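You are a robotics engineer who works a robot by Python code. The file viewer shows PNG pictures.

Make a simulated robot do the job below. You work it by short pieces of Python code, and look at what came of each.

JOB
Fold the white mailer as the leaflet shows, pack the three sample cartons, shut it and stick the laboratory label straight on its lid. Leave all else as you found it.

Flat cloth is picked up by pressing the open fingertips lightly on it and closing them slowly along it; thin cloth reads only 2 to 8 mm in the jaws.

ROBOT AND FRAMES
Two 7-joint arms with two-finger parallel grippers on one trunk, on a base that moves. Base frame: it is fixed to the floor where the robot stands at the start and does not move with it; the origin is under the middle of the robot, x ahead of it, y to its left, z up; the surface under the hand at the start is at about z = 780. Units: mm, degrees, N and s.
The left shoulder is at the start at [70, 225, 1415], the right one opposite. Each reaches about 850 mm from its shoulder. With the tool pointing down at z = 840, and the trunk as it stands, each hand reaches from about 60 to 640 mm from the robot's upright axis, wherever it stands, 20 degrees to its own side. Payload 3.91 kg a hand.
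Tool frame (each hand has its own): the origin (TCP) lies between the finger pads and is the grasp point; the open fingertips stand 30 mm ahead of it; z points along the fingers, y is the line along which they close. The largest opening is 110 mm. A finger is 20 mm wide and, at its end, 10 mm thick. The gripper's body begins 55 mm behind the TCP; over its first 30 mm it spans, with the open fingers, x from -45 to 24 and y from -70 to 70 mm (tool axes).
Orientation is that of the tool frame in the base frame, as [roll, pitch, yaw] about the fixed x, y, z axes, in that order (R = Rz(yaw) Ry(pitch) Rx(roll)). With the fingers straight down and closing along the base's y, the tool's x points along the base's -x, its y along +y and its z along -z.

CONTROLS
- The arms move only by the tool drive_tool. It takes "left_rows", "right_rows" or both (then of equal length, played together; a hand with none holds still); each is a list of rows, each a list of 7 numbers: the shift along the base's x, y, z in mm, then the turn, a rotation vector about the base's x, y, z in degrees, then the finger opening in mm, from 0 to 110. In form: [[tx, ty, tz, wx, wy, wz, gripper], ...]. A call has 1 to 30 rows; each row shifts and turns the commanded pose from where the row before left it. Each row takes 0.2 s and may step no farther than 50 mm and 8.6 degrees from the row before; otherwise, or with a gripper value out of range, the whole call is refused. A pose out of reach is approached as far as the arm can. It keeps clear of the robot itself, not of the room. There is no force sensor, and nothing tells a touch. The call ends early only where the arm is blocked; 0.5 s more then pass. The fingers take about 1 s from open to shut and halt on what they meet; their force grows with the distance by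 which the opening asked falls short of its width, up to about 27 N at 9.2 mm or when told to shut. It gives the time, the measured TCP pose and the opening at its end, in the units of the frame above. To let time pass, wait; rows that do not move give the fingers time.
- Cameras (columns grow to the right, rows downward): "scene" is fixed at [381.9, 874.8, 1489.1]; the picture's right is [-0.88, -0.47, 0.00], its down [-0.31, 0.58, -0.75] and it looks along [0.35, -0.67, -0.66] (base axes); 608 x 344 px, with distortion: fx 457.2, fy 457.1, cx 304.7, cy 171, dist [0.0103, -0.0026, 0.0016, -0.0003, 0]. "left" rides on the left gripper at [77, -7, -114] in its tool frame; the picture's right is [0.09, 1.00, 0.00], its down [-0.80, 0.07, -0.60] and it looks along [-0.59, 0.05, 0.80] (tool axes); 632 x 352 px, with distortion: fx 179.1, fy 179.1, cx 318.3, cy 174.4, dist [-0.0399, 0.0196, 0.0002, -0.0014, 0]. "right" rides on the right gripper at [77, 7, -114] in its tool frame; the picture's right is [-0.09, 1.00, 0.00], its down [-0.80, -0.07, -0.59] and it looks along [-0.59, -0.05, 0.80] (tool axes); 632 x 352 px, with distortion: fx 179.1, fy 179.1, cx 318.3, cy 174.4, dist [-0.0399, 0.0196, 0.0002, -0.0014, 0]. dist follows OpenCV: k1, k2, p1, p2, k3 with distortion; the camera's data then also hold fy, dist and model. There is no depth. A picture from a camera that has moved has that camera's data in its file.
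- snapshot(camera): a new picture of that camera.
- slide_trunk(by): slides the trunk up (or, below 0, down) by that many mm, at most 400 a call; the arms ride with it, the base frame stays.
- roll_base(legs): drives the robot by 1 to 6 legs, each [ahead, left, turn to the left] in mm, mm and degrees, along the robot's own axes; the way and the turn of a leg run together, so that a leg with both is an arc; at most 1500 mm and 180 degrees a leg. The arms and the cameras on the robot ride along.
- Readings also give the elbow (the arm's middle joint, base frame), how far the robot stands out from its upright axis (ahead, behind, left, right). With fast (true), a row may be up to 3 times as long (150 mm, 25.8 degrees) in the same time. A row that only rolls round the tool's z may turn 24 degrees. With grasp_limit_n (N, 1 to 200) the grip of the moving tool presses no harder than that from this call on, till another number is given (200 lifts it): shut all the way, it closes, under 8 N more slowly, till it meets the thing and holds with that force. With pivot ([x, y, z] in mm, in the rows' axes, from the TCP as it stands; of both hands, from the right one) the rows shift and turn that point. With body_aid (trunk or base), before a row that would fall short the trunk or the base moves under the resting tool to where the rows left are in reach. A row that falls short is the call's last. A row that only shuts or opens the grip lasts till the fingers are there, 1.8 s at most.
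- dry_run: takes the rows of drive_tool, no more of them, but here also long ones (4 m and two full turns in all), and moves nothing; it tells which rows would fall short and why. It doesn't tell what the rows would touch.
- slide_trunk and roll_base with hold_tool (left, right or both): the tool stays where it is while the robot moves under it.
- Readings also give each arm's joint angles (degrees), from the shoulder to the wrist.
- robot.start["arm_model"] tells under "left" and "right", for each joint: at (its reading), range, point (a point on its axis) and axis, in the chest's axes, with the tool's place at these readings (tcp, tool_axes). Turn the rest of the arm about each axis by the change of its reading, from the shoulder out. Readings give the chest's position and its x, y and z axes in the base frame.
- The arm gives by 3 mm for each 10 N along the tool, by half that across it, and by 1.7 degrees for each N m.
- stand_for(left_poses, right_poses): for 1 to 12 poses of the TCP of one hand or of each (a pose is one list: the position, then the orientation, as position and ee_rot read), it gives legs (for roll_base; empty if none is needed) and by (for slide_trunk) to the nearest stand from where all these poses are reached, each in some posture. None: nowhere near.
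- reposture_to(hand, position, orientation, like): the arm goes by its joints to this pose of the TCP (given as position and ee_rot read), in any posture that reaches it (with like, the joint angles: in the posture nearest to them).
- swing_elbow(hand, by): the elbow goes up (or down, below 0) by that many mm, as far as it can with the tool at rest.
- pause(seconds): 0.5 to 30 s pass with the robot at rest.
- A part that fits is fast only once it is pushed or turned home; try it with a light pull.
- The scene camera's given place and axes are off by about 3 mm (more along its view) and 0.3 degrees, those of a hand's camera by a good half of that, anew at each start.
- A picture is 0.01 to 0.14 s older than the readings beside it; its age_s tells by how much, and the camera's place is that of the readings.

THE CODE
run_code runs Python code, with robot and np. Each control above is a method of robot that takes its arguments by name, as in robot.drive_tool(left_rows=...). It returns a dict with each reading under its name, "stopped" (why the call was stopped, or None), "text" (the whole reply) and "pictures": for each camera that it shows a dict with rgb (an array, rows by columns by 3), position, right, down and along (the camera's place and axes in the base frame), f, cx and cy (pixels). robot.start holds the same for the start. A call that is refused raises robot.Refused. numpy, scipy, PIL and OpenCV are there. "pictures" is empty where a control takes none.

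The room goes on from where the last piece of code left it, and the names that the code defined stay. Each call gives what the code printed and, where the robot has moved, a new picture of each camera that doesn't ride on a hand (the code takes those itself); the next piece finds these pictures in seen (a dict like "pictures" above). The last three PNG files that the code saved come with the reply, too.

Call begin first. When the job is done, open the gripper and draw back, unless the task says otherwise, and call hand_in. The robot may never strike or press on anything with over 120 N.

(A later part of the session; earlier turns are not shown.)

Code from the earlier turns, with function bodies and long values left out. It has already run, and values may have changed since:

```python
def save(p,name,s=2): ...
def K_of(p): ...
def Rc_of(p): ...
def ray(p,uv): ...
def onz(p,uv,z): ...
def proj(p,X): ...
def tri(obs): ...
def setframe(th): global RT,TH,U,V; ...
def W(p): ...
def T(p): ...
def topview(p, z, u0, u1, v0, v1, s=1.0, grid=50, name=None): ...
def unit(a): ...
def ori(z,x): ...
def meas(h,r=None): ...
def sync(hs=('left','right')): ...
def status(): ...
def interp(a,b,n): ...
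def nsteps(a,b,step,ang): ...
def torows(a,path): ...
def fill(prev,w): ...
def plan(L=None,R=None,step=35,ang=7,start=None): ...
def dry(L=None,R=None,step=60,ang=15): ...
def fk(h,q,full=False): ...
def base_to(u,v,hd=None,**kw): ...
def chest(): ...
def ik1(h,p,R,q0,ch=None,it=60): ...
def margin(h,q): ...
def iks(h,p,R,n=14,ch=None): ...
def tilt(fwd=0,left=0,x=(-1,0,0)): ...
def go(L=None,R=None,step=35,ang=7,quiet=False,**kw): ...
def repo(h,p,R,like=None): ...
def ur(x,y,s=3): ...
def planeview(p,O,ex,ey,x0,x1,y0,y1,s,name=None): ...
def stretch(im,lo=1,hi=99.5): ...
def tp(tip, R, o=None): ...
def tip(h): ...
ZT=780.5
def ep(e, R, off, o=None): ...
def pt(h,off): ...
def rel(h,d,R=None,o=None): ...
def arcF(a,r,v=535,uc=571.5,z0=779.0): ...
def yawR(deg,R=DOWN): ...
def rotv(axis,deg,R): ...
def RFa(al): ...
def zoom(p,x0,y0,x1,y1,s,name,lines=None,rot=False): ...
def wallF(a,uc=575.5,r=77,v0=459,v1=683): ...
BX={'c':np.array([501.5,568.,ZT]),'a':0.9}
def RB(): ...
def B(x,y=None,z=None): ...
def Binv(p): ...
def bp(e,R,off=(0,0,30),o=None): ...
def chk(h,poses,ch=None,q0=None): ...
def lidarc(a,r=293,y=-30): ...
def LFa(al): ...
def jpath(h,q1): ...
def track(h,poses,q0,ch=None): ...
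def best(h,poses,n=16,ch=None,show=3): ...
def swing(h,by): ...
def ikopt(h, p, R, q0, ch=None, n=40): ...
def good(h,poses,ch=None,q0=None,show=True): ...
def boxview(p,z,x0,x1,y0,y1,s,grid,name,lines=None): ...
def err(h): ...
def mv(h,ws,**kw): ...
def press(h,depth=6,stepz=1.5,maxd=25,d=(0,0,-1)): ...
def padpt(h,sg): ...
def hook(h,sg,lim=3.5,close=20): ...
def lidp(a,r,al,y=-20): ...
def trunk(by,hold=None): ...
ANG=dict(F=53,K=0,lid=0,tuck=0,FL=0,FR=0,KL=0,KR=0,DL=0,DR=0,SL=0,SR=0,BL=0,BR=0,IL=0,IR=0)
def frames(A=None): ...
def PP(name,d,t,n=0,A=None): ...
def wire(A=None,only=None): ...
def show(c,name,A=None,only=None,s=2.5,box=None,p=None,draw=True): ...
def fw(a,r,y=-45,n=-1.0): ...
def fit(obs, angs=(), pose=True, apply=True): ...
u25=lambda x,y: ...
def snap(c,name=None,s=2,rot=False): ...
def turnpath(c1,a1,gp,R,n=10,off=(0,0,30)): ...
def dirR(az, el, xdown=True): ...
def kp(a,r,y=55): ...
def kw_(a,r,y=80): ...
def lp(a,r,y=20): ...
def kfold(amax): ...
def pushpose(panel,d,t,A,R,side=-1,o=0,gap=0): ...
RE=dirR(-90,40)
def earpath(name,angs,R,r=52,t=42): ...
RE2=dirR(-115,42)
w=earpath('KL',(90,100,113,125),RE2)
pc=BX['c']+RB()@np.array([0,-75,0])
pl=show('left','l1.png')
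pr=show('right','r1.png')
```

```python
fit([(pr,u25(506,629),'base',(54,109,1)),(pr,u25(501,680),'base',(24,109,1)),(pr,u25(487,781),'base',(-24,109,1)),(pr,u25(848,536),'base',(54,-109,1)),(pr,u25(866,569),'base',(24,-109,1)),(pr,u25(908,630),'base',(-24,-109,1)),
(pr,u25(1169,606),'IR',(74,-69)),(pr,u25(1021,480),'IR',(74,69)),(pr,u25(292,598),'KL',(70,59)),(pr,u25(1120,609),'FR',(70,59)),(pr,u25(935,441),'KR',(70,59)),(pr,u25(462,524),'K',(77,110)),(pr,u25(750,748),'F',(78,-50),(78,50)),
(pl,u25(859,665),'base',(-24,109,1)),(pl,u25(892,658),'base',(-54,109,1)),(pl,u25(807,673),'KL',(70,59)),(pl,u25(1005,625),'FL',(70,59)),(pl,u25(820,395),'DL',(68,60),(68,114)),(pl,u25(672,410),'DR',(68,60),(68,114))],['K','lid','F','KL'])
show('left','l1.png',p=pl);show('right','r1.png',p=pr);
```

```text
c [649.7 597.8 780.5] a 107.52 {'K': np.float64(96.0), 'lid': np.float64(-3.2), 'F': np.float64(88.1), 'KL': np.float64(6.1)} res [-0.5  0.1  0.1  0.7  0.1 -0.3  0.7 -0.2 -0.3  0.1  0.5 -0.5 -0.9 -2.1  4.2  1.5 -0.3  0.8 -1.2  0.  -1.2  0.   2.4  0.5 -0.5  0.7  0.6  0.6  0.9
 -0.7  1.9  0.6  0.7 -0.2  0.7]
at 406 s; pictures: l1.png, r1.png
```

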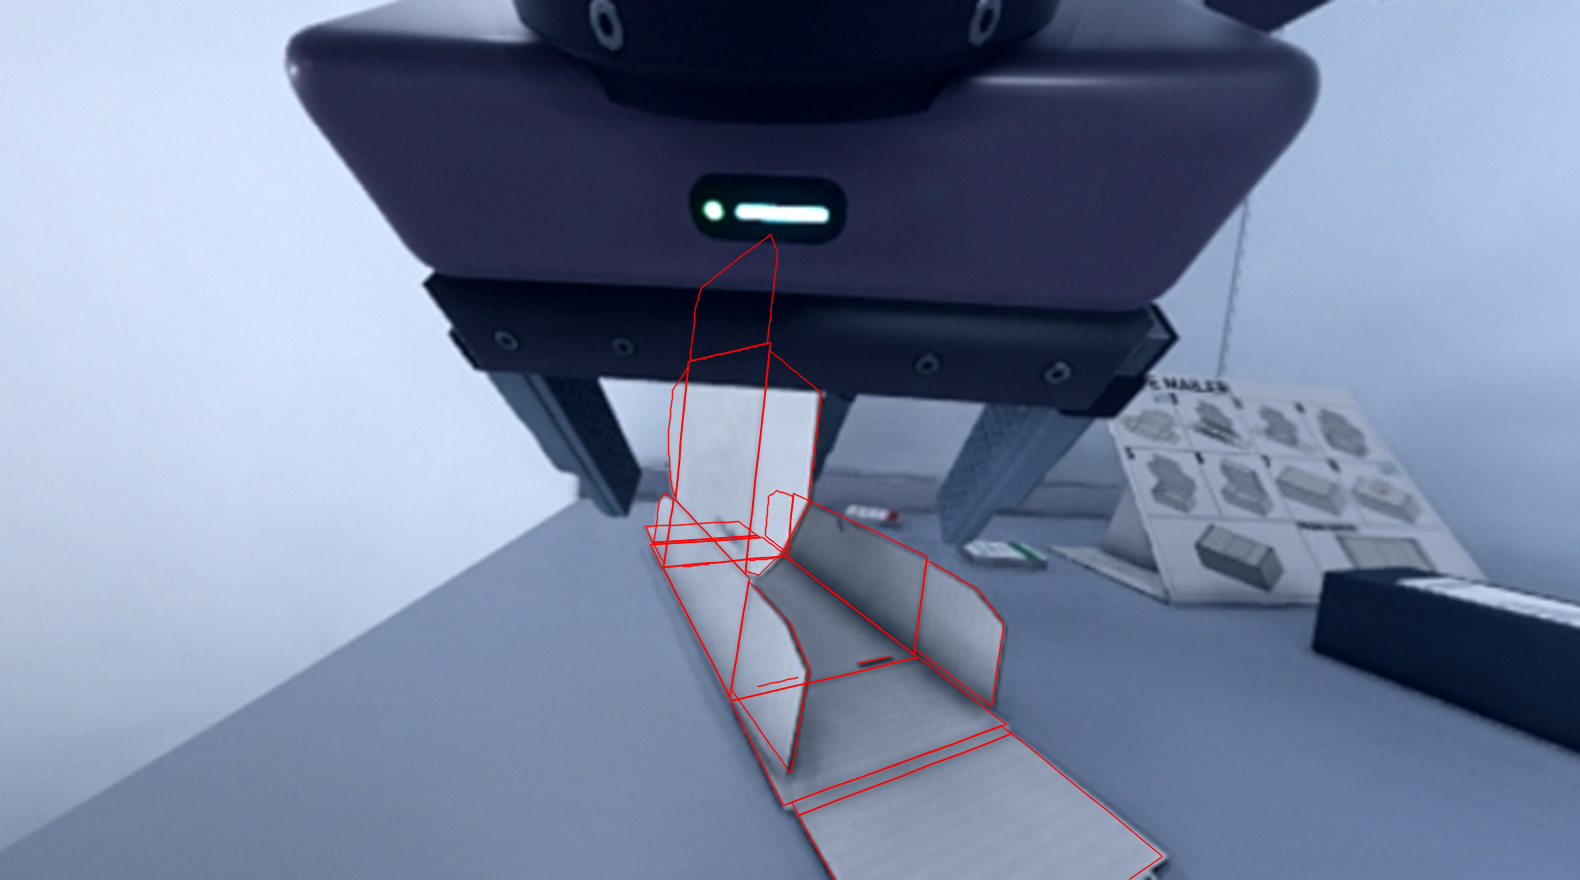

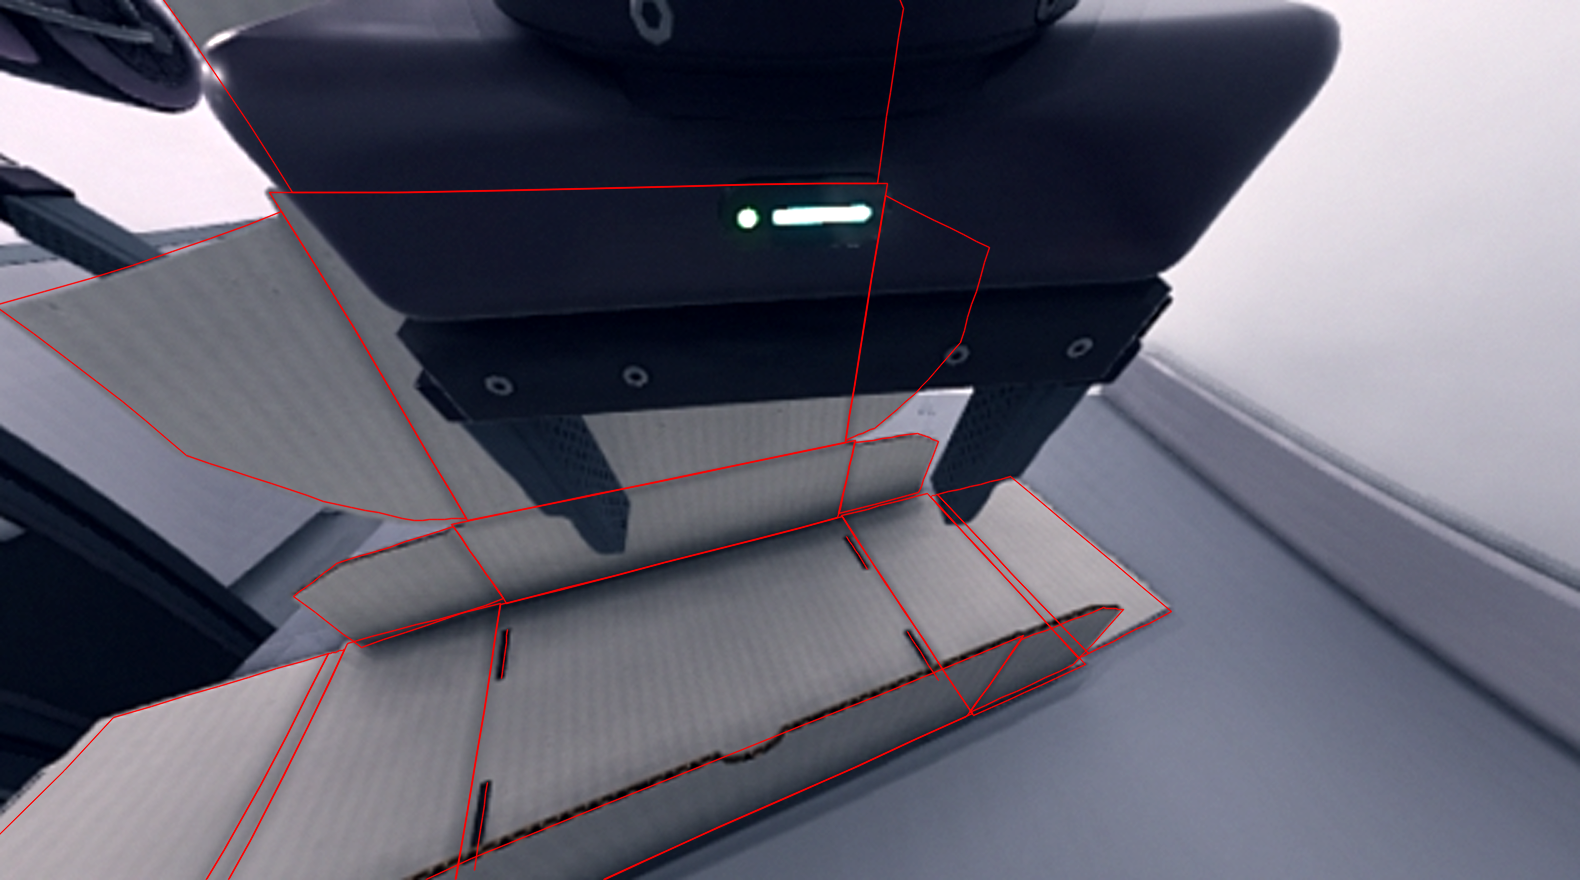

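```python
go(L=[rel('left',(0,60,30))],quiet=True)
base_to(140,610)
trunk(40)
GP=PP('F',6,-50,0,{'F':90})
tw=turnpath((545,610),55,GP,RFa(0),8)
w=[bp(GP+[0,0,110],RFa(0),o=40),bp(GP,RFa(0))]
dry(R=w+tw,L=[((420,800,950),dirR(-35,42))])
go(R=w[:1],L=[((420,800,950),dirR(-35,42))])
pr=show('right','r1.png',None,['F','FR','base'])
```

```text
base [139.4 605.1] -21.4 None
trunk 1398.3 None
right hand would fall short: row 10 (row 10: joint 3 at its end (1 is at the shoulder); short by 38.0 mm and 0.0 degrees; another posture of the arm reaches the last pose; with body_aid the robot looks for a place from which the rows are in reach)
left p [420.  800.7 950.5] err [-0.   0.7  0.5] rot [-0.3 -0.1  0.3] z [0.61, -0.43, -0.67] x [-0.55, 0.38, -0.75] o 110.1 
   q [-20.0, 76.2, -58.0, 125.2, 25.3, -13.6, 37.4] elb [ 189.7 1117.9 1315. ]
right p [717.6 541.8 926.7] err [-2.1 -0.5 -0.8] rot [0.1 0.1 0.2] z [-0.0, 0.0, -1.0] x [0.95, 0.3, -0.0] o 40.3 
   q [72.5, -0.1, -106.5, 35.3, -66.2, 2.9, -69.1] elb [ 494.1  398.1 1308.4]
t 414.0 stopped None chest [ 143.9  606.8 1402.4]
at 414 s; pictures: scene, r1.png
```

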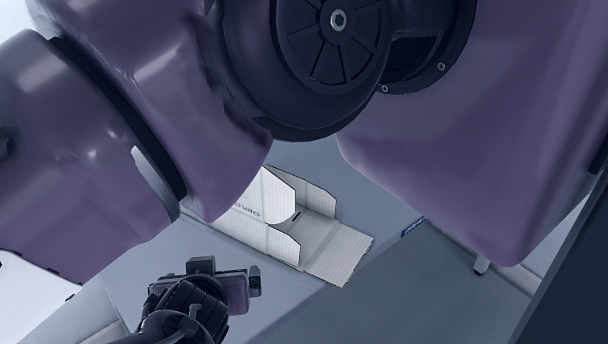

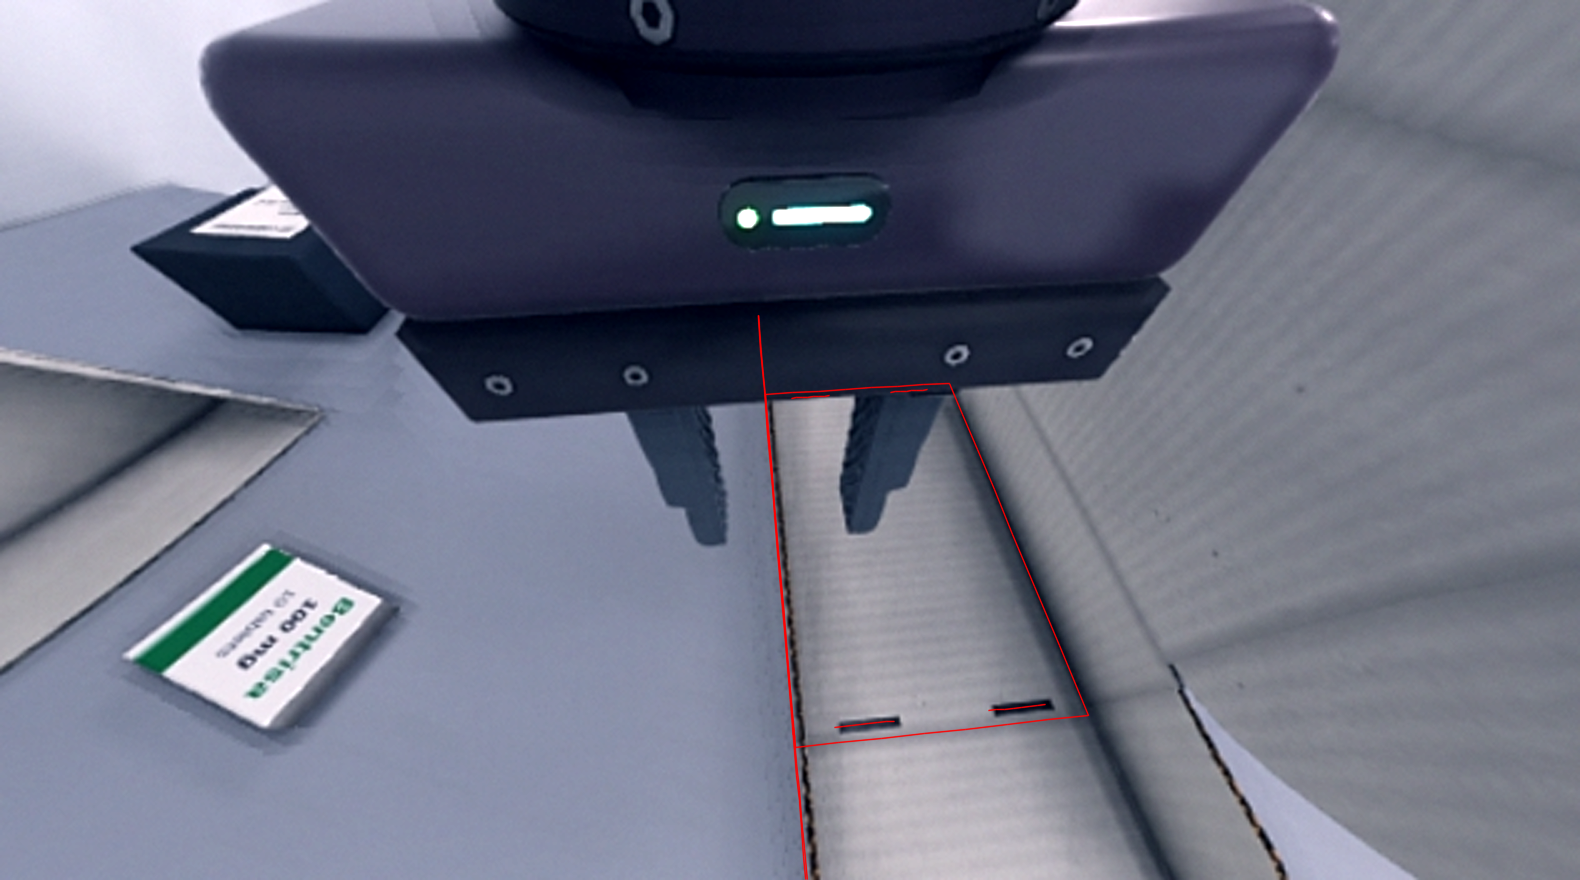

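```python
BX['c']+=RB()@np.array([1.5,0,0])
GS=PP('F',52,-50,0,{'F':90})
go(R=[bp(GS,RFa(0),o=40)],step=15,quiet=True)
go(R=[(None,None,0)],quiet=True); print(meas('right')[2])
tw=turnpath((545,610),55,GS+[0,0,0.5],RFa(0),10)
go(R=tw,step=7,ang=3,quiet=True)
BX['c']=np.array([545,610,ZT]);BX['a']=55.; ANG['F']=90
go(R=[(None,None,16),bp(GP,RFa(0),o=16)],step=10,quiet=True)
go(R=[(None,None,0)])
pr=show('right','r1.png');pl=show('left','l1.png')
```

```text
2.7
left p [419.2 799.9 950.3] err [-0.8 -0.1  0.3] rot [-0.3 -0.1  0.5] z [0.61, -0.43, -0.67] x [-0.55, 0.37, -0.75] o 110.1 
   q [-19.9, 76.0, -58.0, 124.9, 25.1, -13.5, 37.6] elb [ 190.7 1116.7 1314.7]
right p [542.3 521.8 818.2] err [-1.2  1.1  0.7] rot [ 0.2 -0.4 -0.1] z [0.01, 0.0, -1.0] x [0.82, -0.58, 0.0] o 2.6 
   q [47.1, 22.2, -90.0, 72.0, -58.3, -31.6, -14.4] elb [ 419.6  282.6 1204.7]
t 426.4 stopped None chest [ 143.1  607.1 1402.9]
at 426 s; pictures: scene, r1.png, l1.png
```

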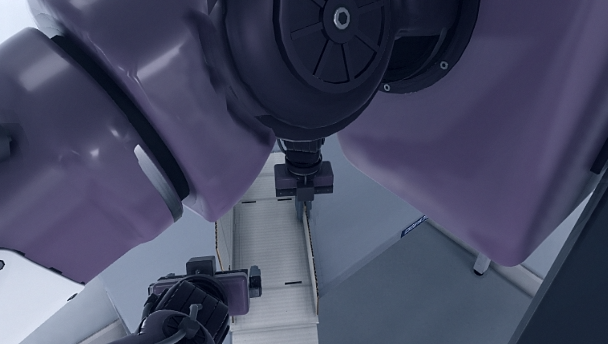

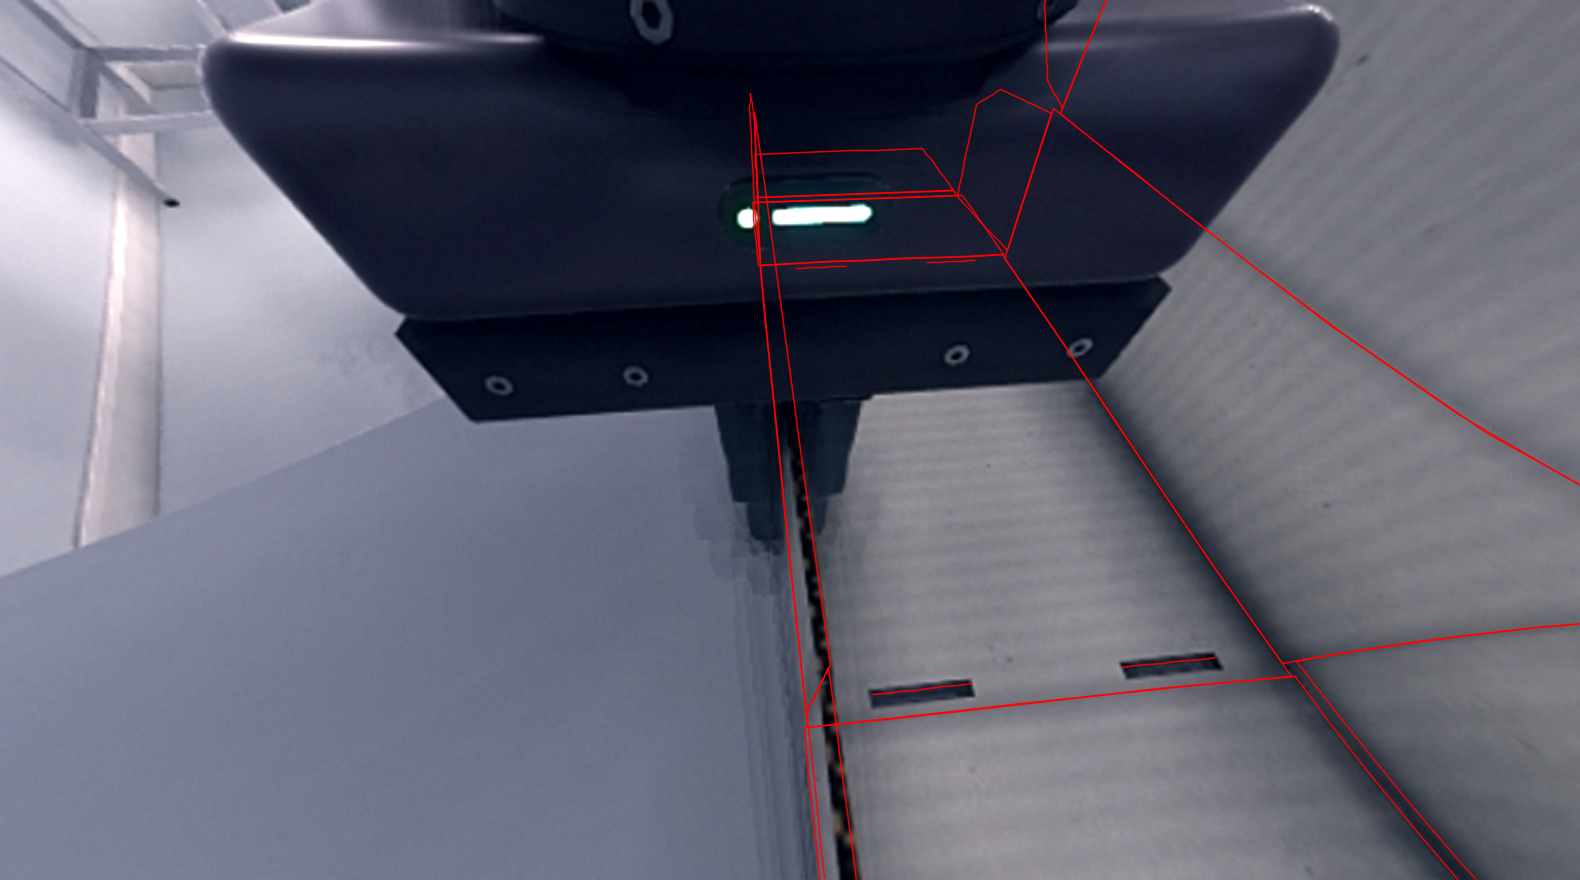

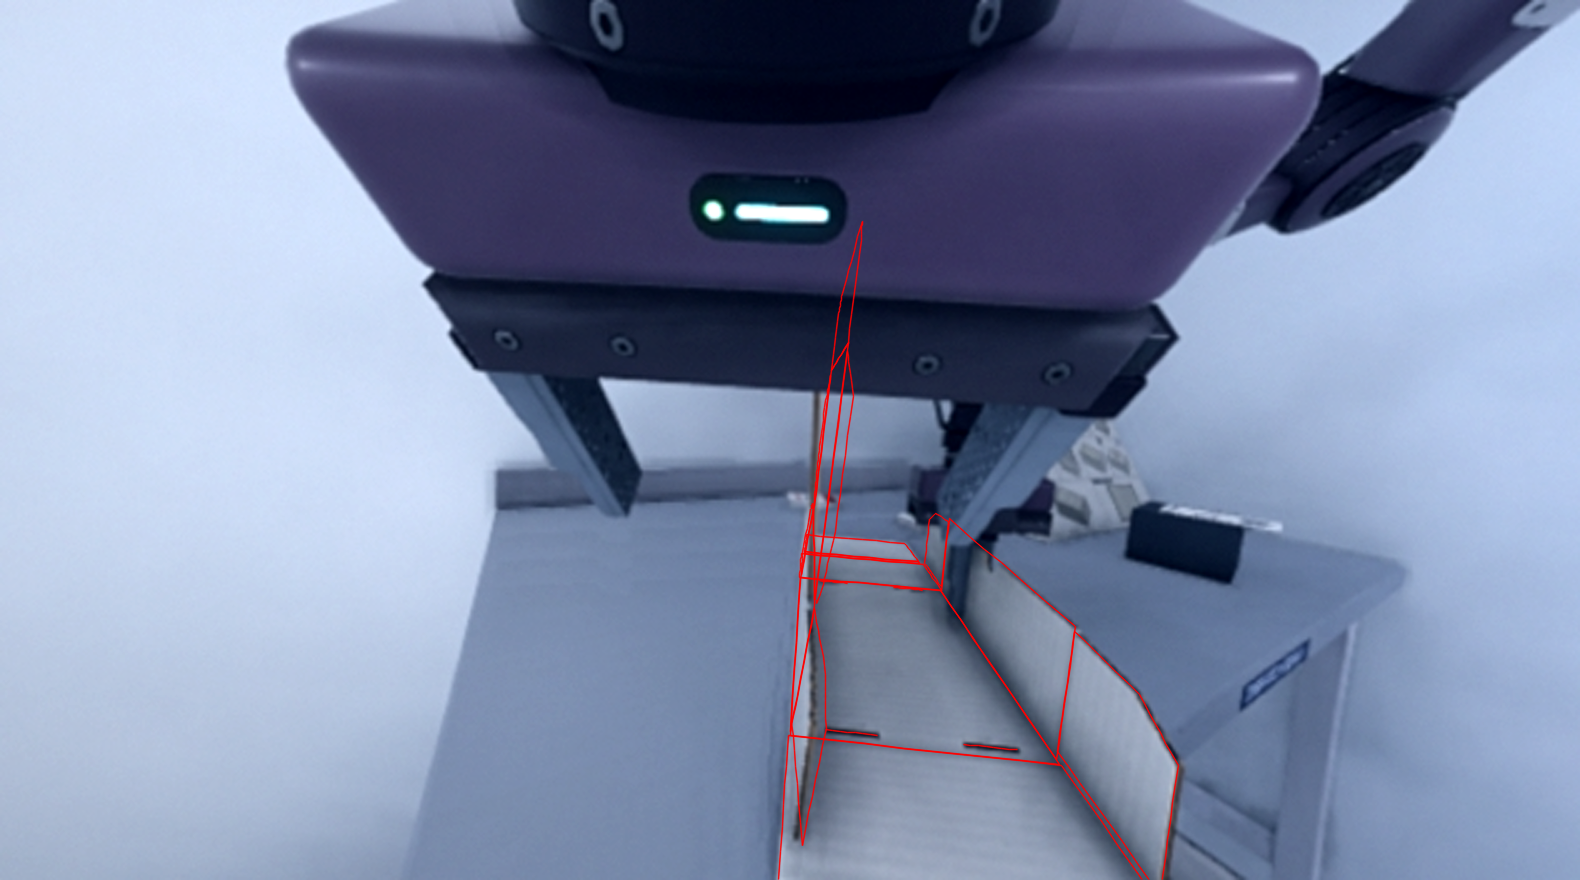

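```python
ANG.update(K=93.5,lid=-4,KL=4)
def earw(name,angs,az0,az1,el=40,r=60,t=21,gap=0):
    return [pushpose(name,r,t,{name:a,'K':91},dirR(az0+(az1-az0)*np.clip(a,0,125)/125,el),gap=gap) for a in angs]
w=[bp((115,230,110),dirR(-115,40),o=0)]+earw('KL',(-8,),-125,-100,gap=6)
dry(L=w+earw('KL',(0,30,60,90,125),-125,-100))
go(L=w,step=25,quiet=True)
go(L=earw('KL',(0,10,25,40,55),-125,-100),step=5,ang=3)
pl=show('left','l1.png',{'KL':55},['base','KL','K','SL','FL']);ps=show('scene','s.png',{'KL':55},s=5,box=(150,150,400,344))
```

```text
every row is in reach
left p [433.6 745.2 812.6] err [ 1.5 -0.6 -0.7] rot [-0.5  0.1 -0.2] z [0.39, -0.66, -0.64] x [-0.33, 0.55, -0.77] o 0.0 
   q [-5.2, 51.8, -59.6, 91.5, -3.4, 7.2, 21.2] elb [ 202.5 1054.  1200.3]
right p [542.  521.5 818.2] err [-1.5  0.8  0.7] rot [-0.1 -0.4  0.2] z [0.01, -0.0, -1.0] x [0.82, -0.57, 0.01] o 2.6 
   q [47.2, 22.3, -90.0, 72.3, -58.8, -31.7, -14.3] elb [ 418.6  286.1 1208.6]
t 432.8 stopped None chest [ 142.8  606.3 1400.9]
at 433 s; pictures: scene, l1.png, s.png
```

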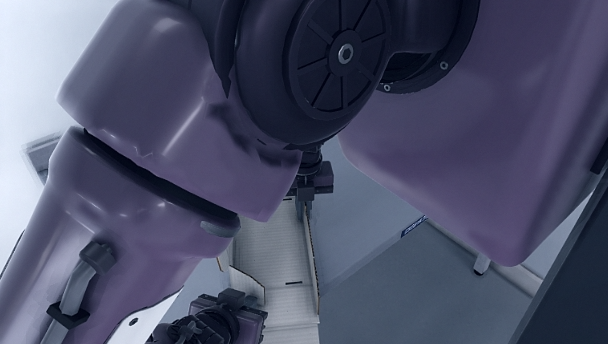

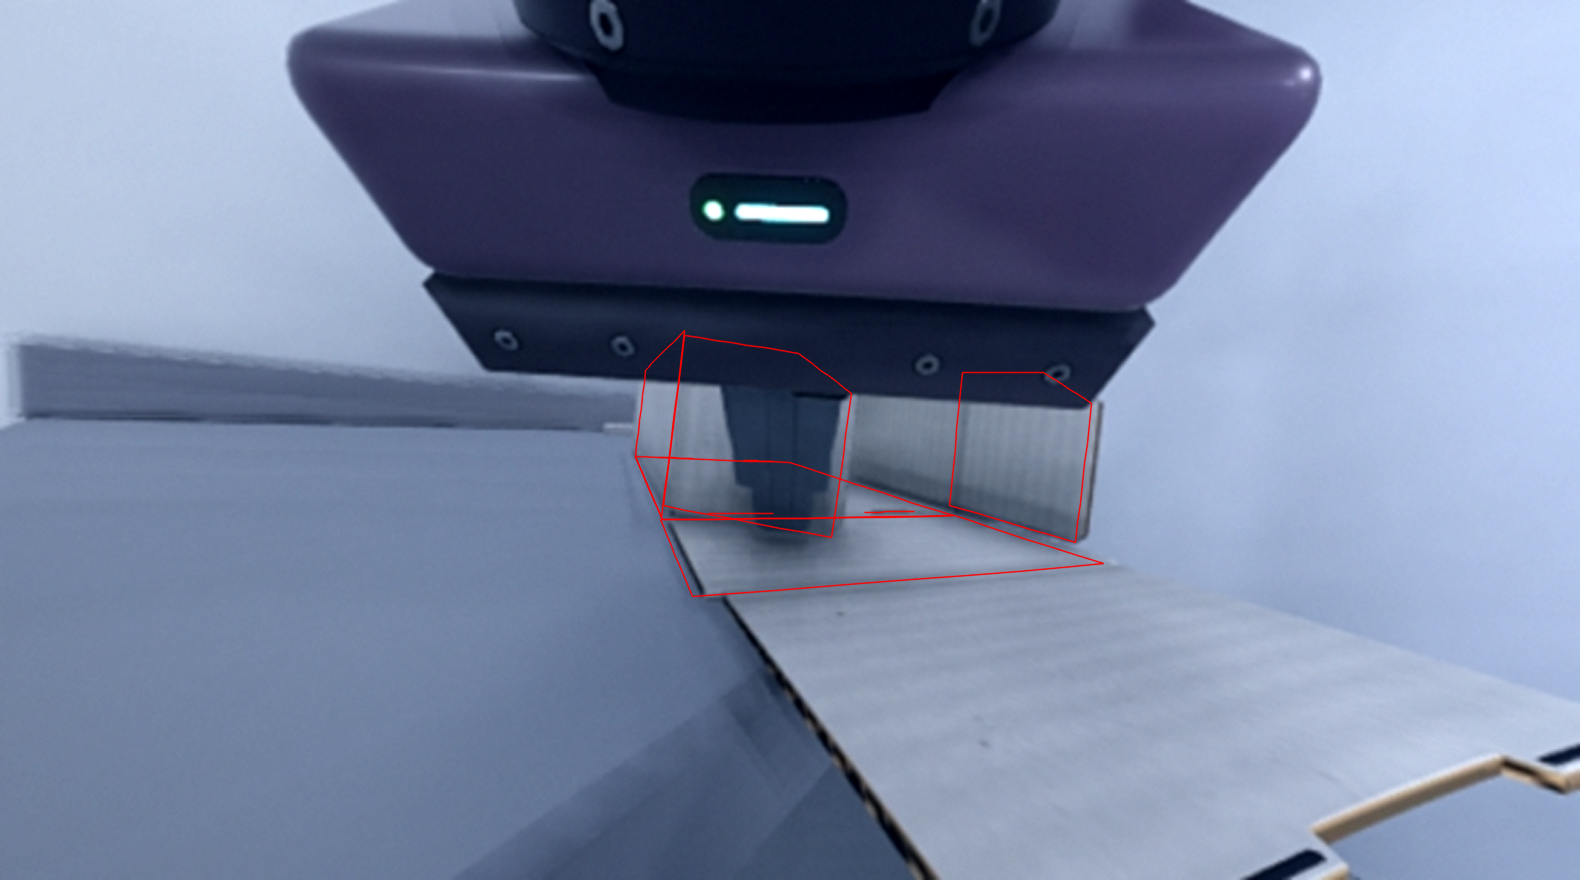

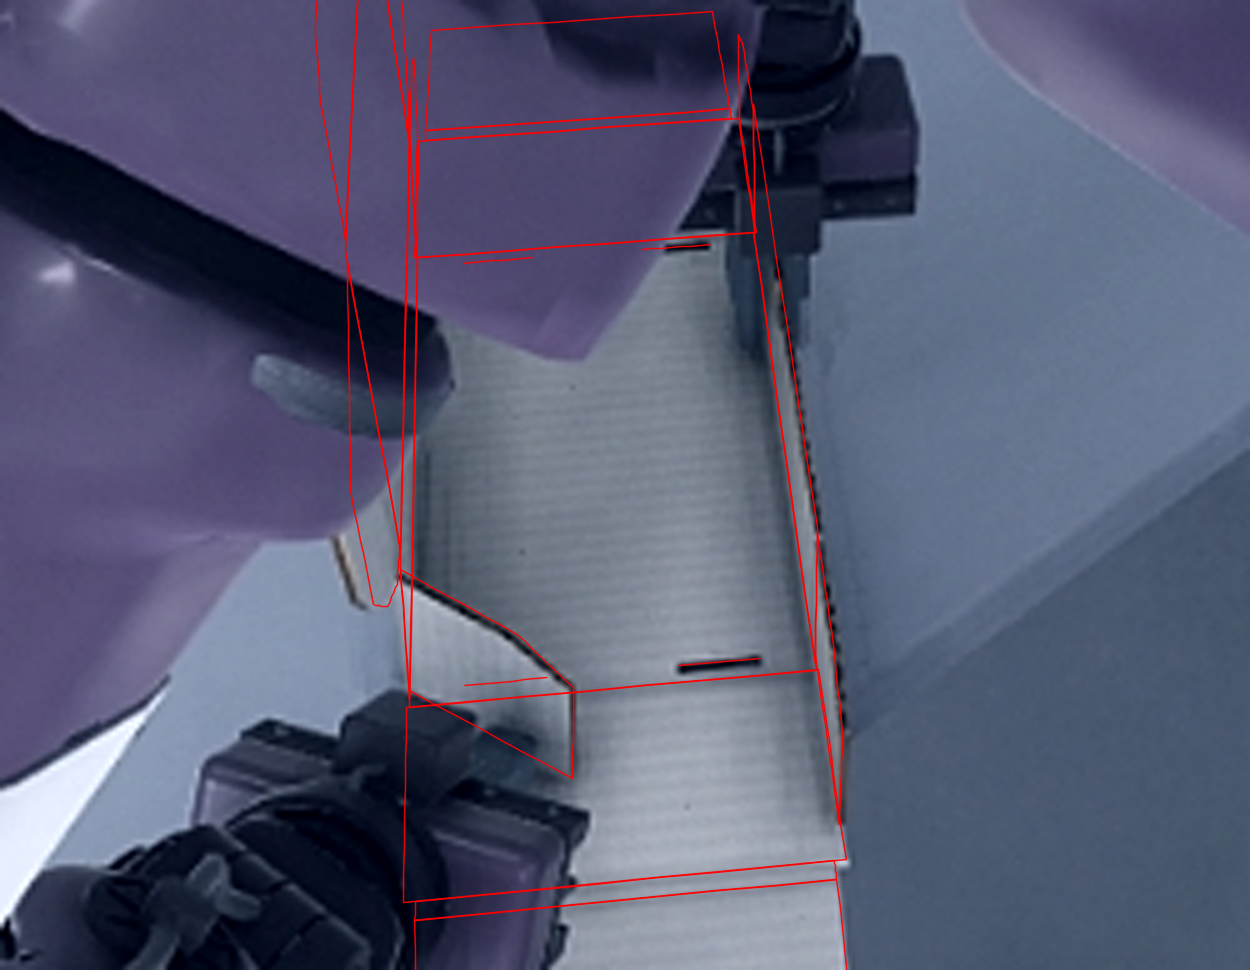

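```python
go(L=earw('KL',(70,85,100,113,125),-125,-100),step=5,ang=3,quiet=True)
ps0=show('scene','s0.png',{'KL':125},s=5,box=(150,150,400,344))
go(L=earw('KL',(105,85,70),-125,-100)+[bp((30,215,60),dirR(-100,40))],step=10,quiet=True)
ps=show('scene','s.png',{'KL':90},s=5,box=(150,150,400,344))
pl=show('left','l1.png',{'KL':90},['base','KL','K','SL','FL'])
```

```text
at 441 s; pictures: scene, s0.png, s.png, l1.png
```

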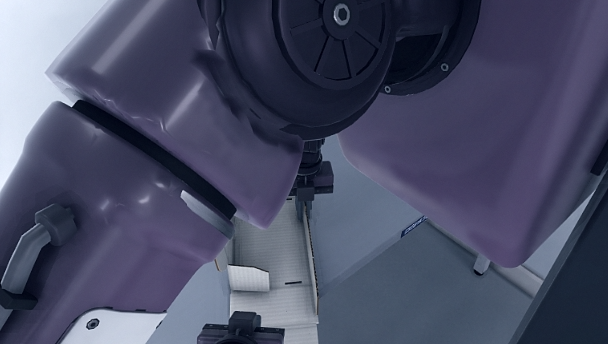

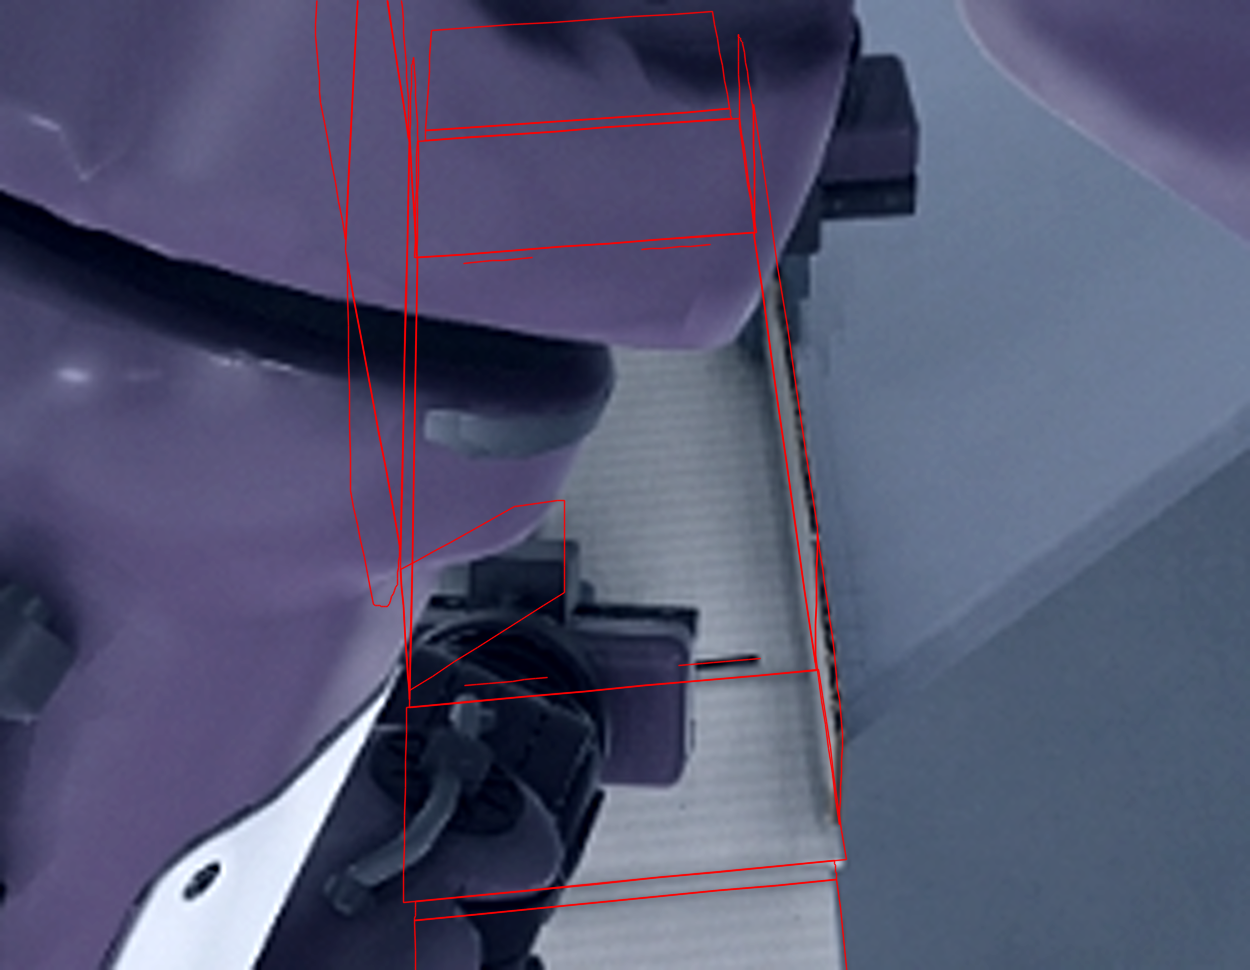

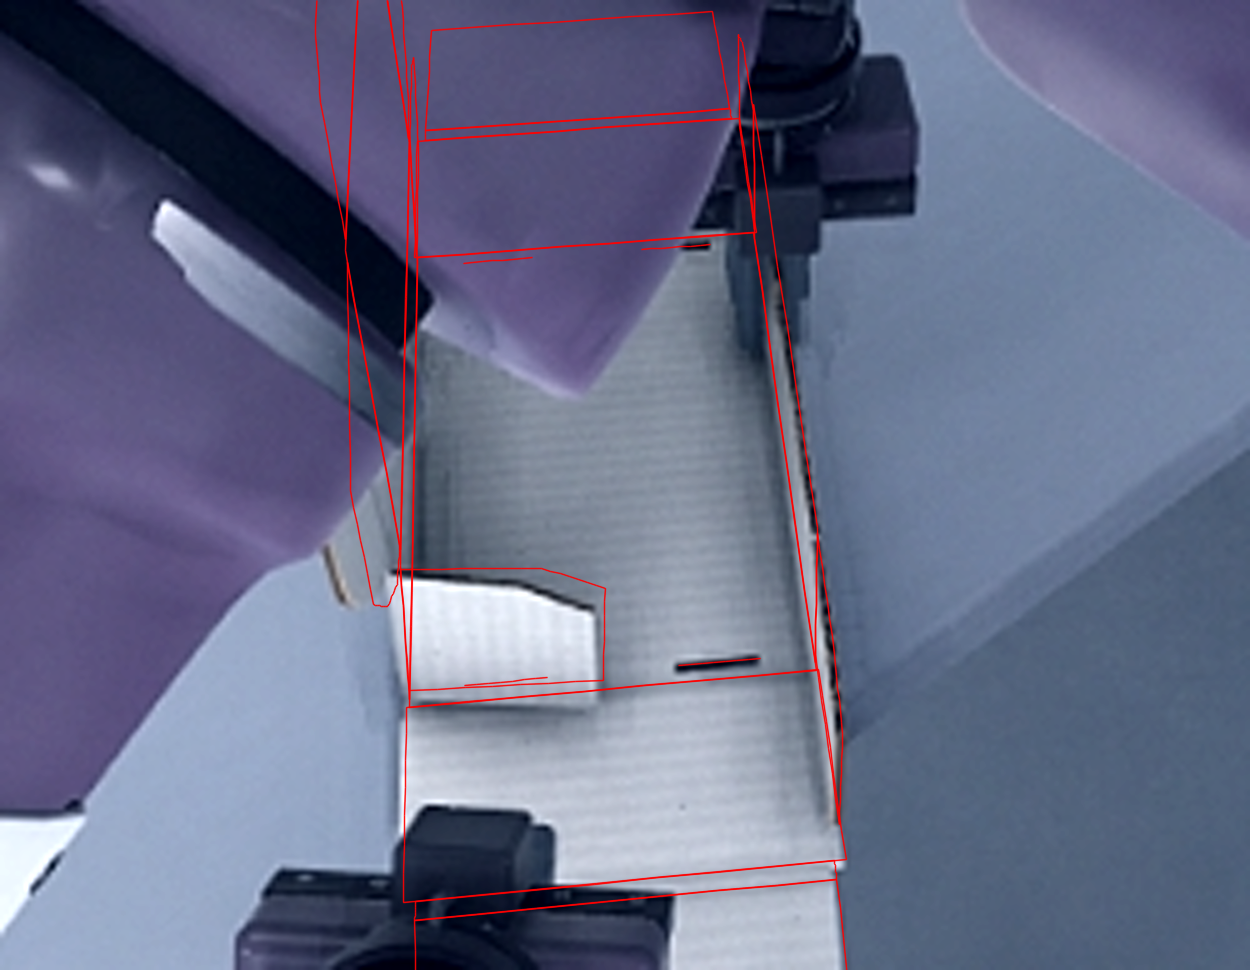

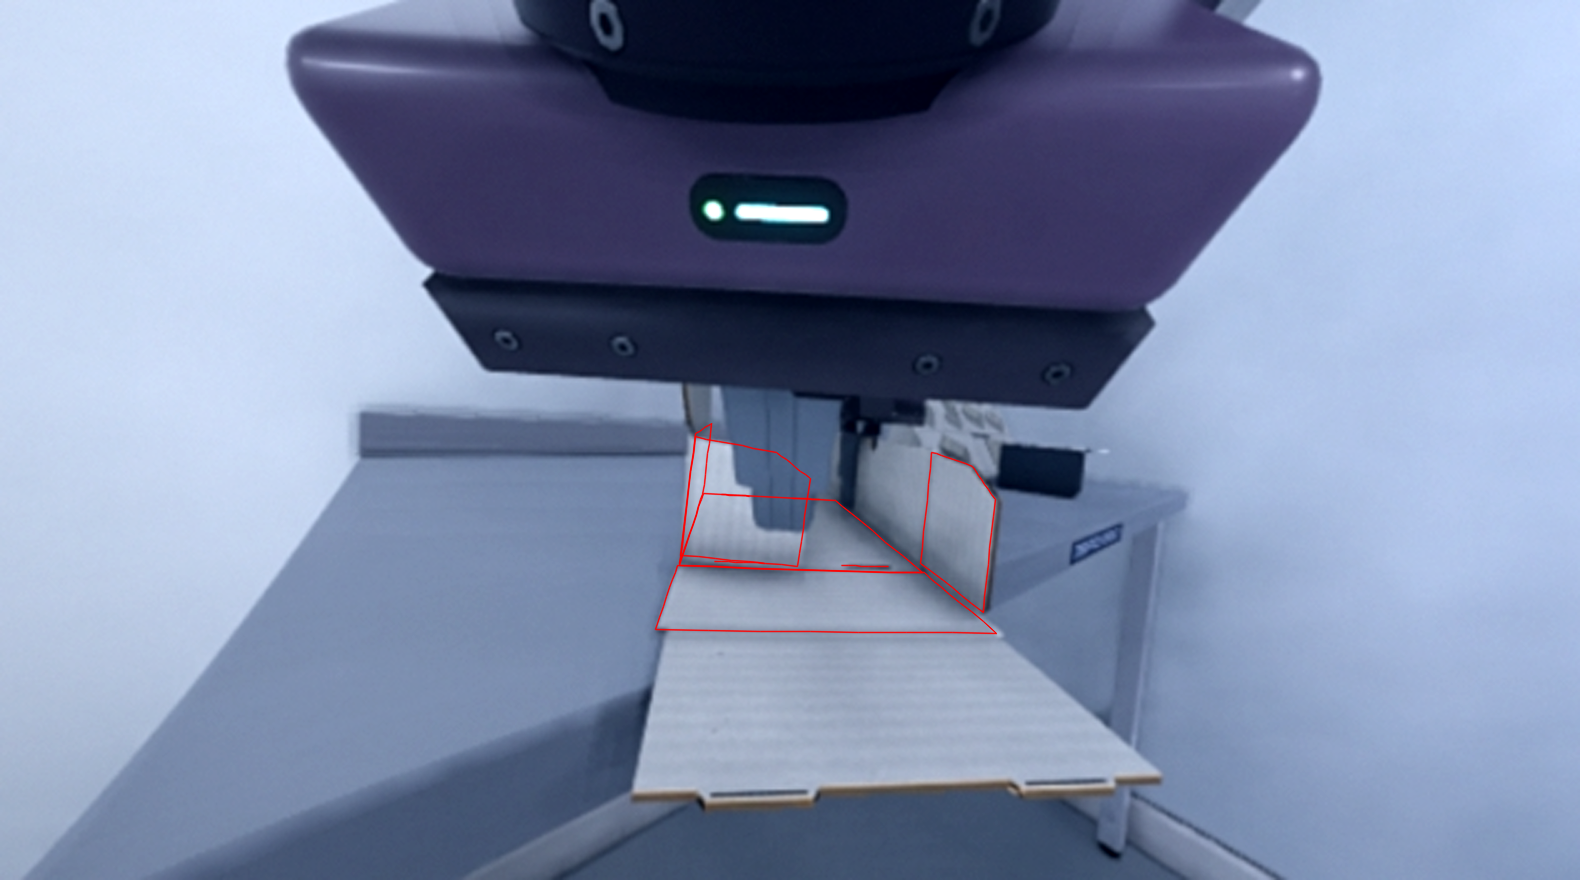

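```python
go(L=earw('KL',(70,90,105,120,128,134),-125,-100),step=8,ang=3,quiet=True)
go(L=earw('KL',(110,85,70),-125,-100)+[bp((20,215,60),dirR(-95,40))],step=10,quiet=True)
def earwF(name,angs,az0,az1,el=40,r=60,t=21,gap=0):
    return [pushpose(name,r,t,{name:a},dirR(az0+(az1-az0)*np.clip(a,0,125)/125,el),gap=gap) for a in angs]
w=[bp((-40,235,70),dirR(-80,45)),bp((-105,215,50),dirR(-65,45))]+earwF('FL',(-8,),-65,-85,45,gap=6)
r=dry(L=w+earwF('FL',(0,30,60,90,134),-65,-85,45))
ps=show('scene','s.png',{'KL':90},s=5,box=(150,150,400,344))
```

```text
left hand would fall short: row 4, 5 (row 4: the arm would meet the robot's body; short by 12.0 mm and 2.0 degrees; another posture of the arm reaches the last pose; with body_aid the robot looks for a place from which the rows are in reach)
at 449 s; pictures: scene, s.png
```

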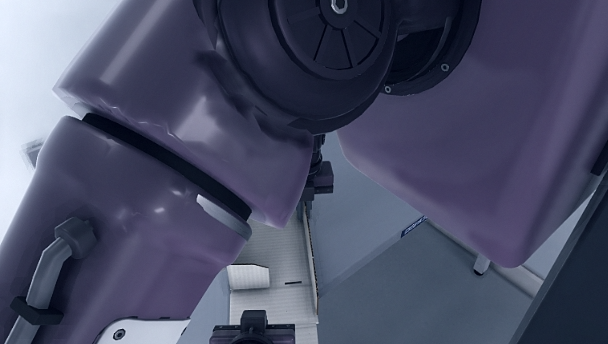

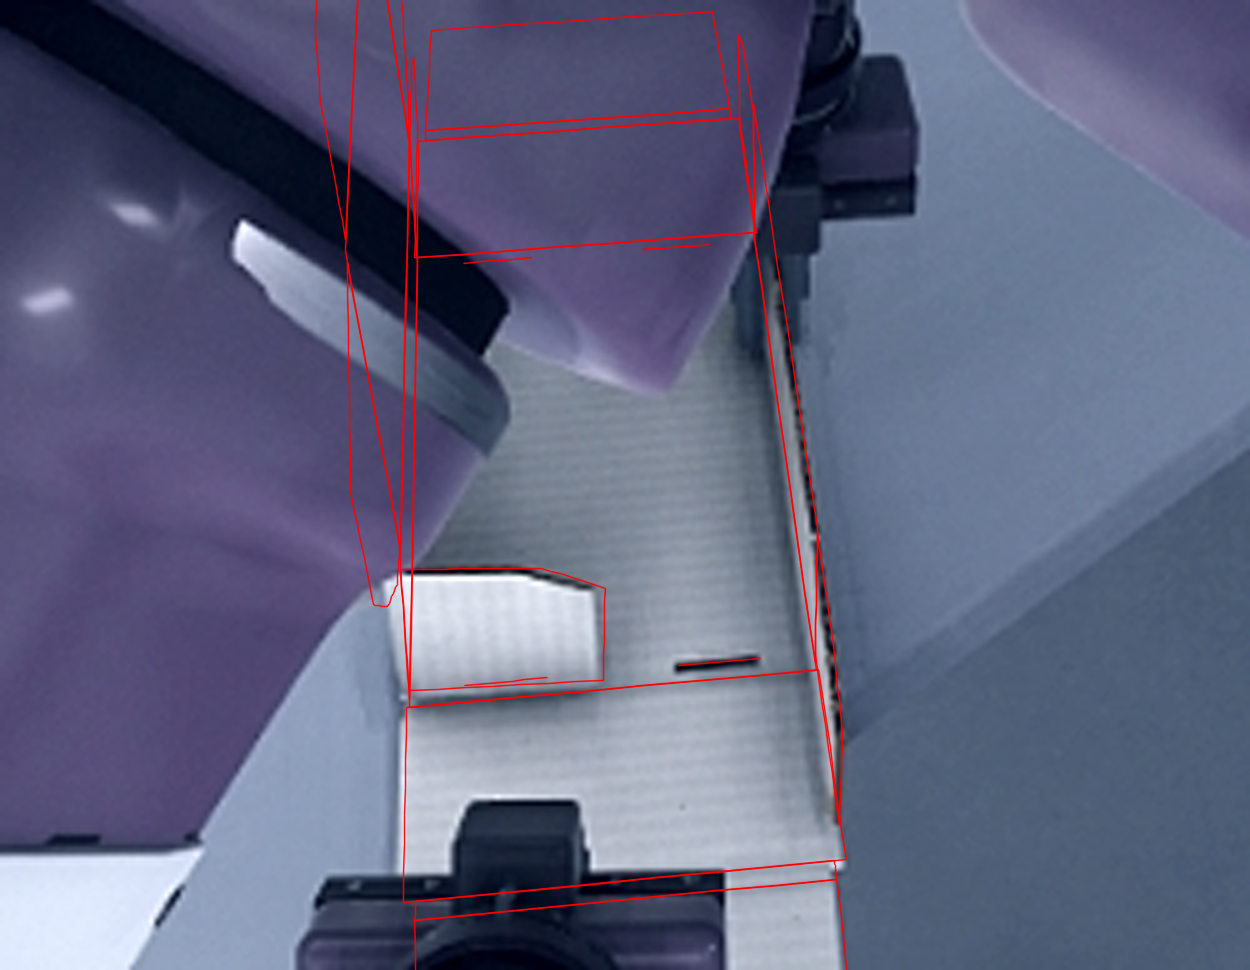

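```python
ANG.update(KL=87,K=90,lid=-8)
w=[bp((-40,225,80),dirR(-95,60)),bp((-100,210,70),dirR(-95,65))]+earwF('FL',(-8,),-95,-100,65,54,35,gap=6)
ws=earwF('FL',(0,15,30,45,60,75,90,105,118,128,136),-95,-100,65,54,35)
r=dry(L=w+ws[::2])
if 'every row' in r['text']:
    go(L=w,step=20,quiet=True)
    go(L=ws,step=7,ang=3,quiet=True)
    go(L=earwF('FL',(110,85,70),-95,-100,65,54,35)+[bp((0,215,90),dirR(-95,45))],step=10,quiet=True)
ps=show('scene','s.png',{'FL':90},s=5,box=(150,150,400,344))
pl=show('left','l1.png',{'FL':90})
```

```text
every row is in reach
at 464 s; pictures: scene, s.png, l1.png
```

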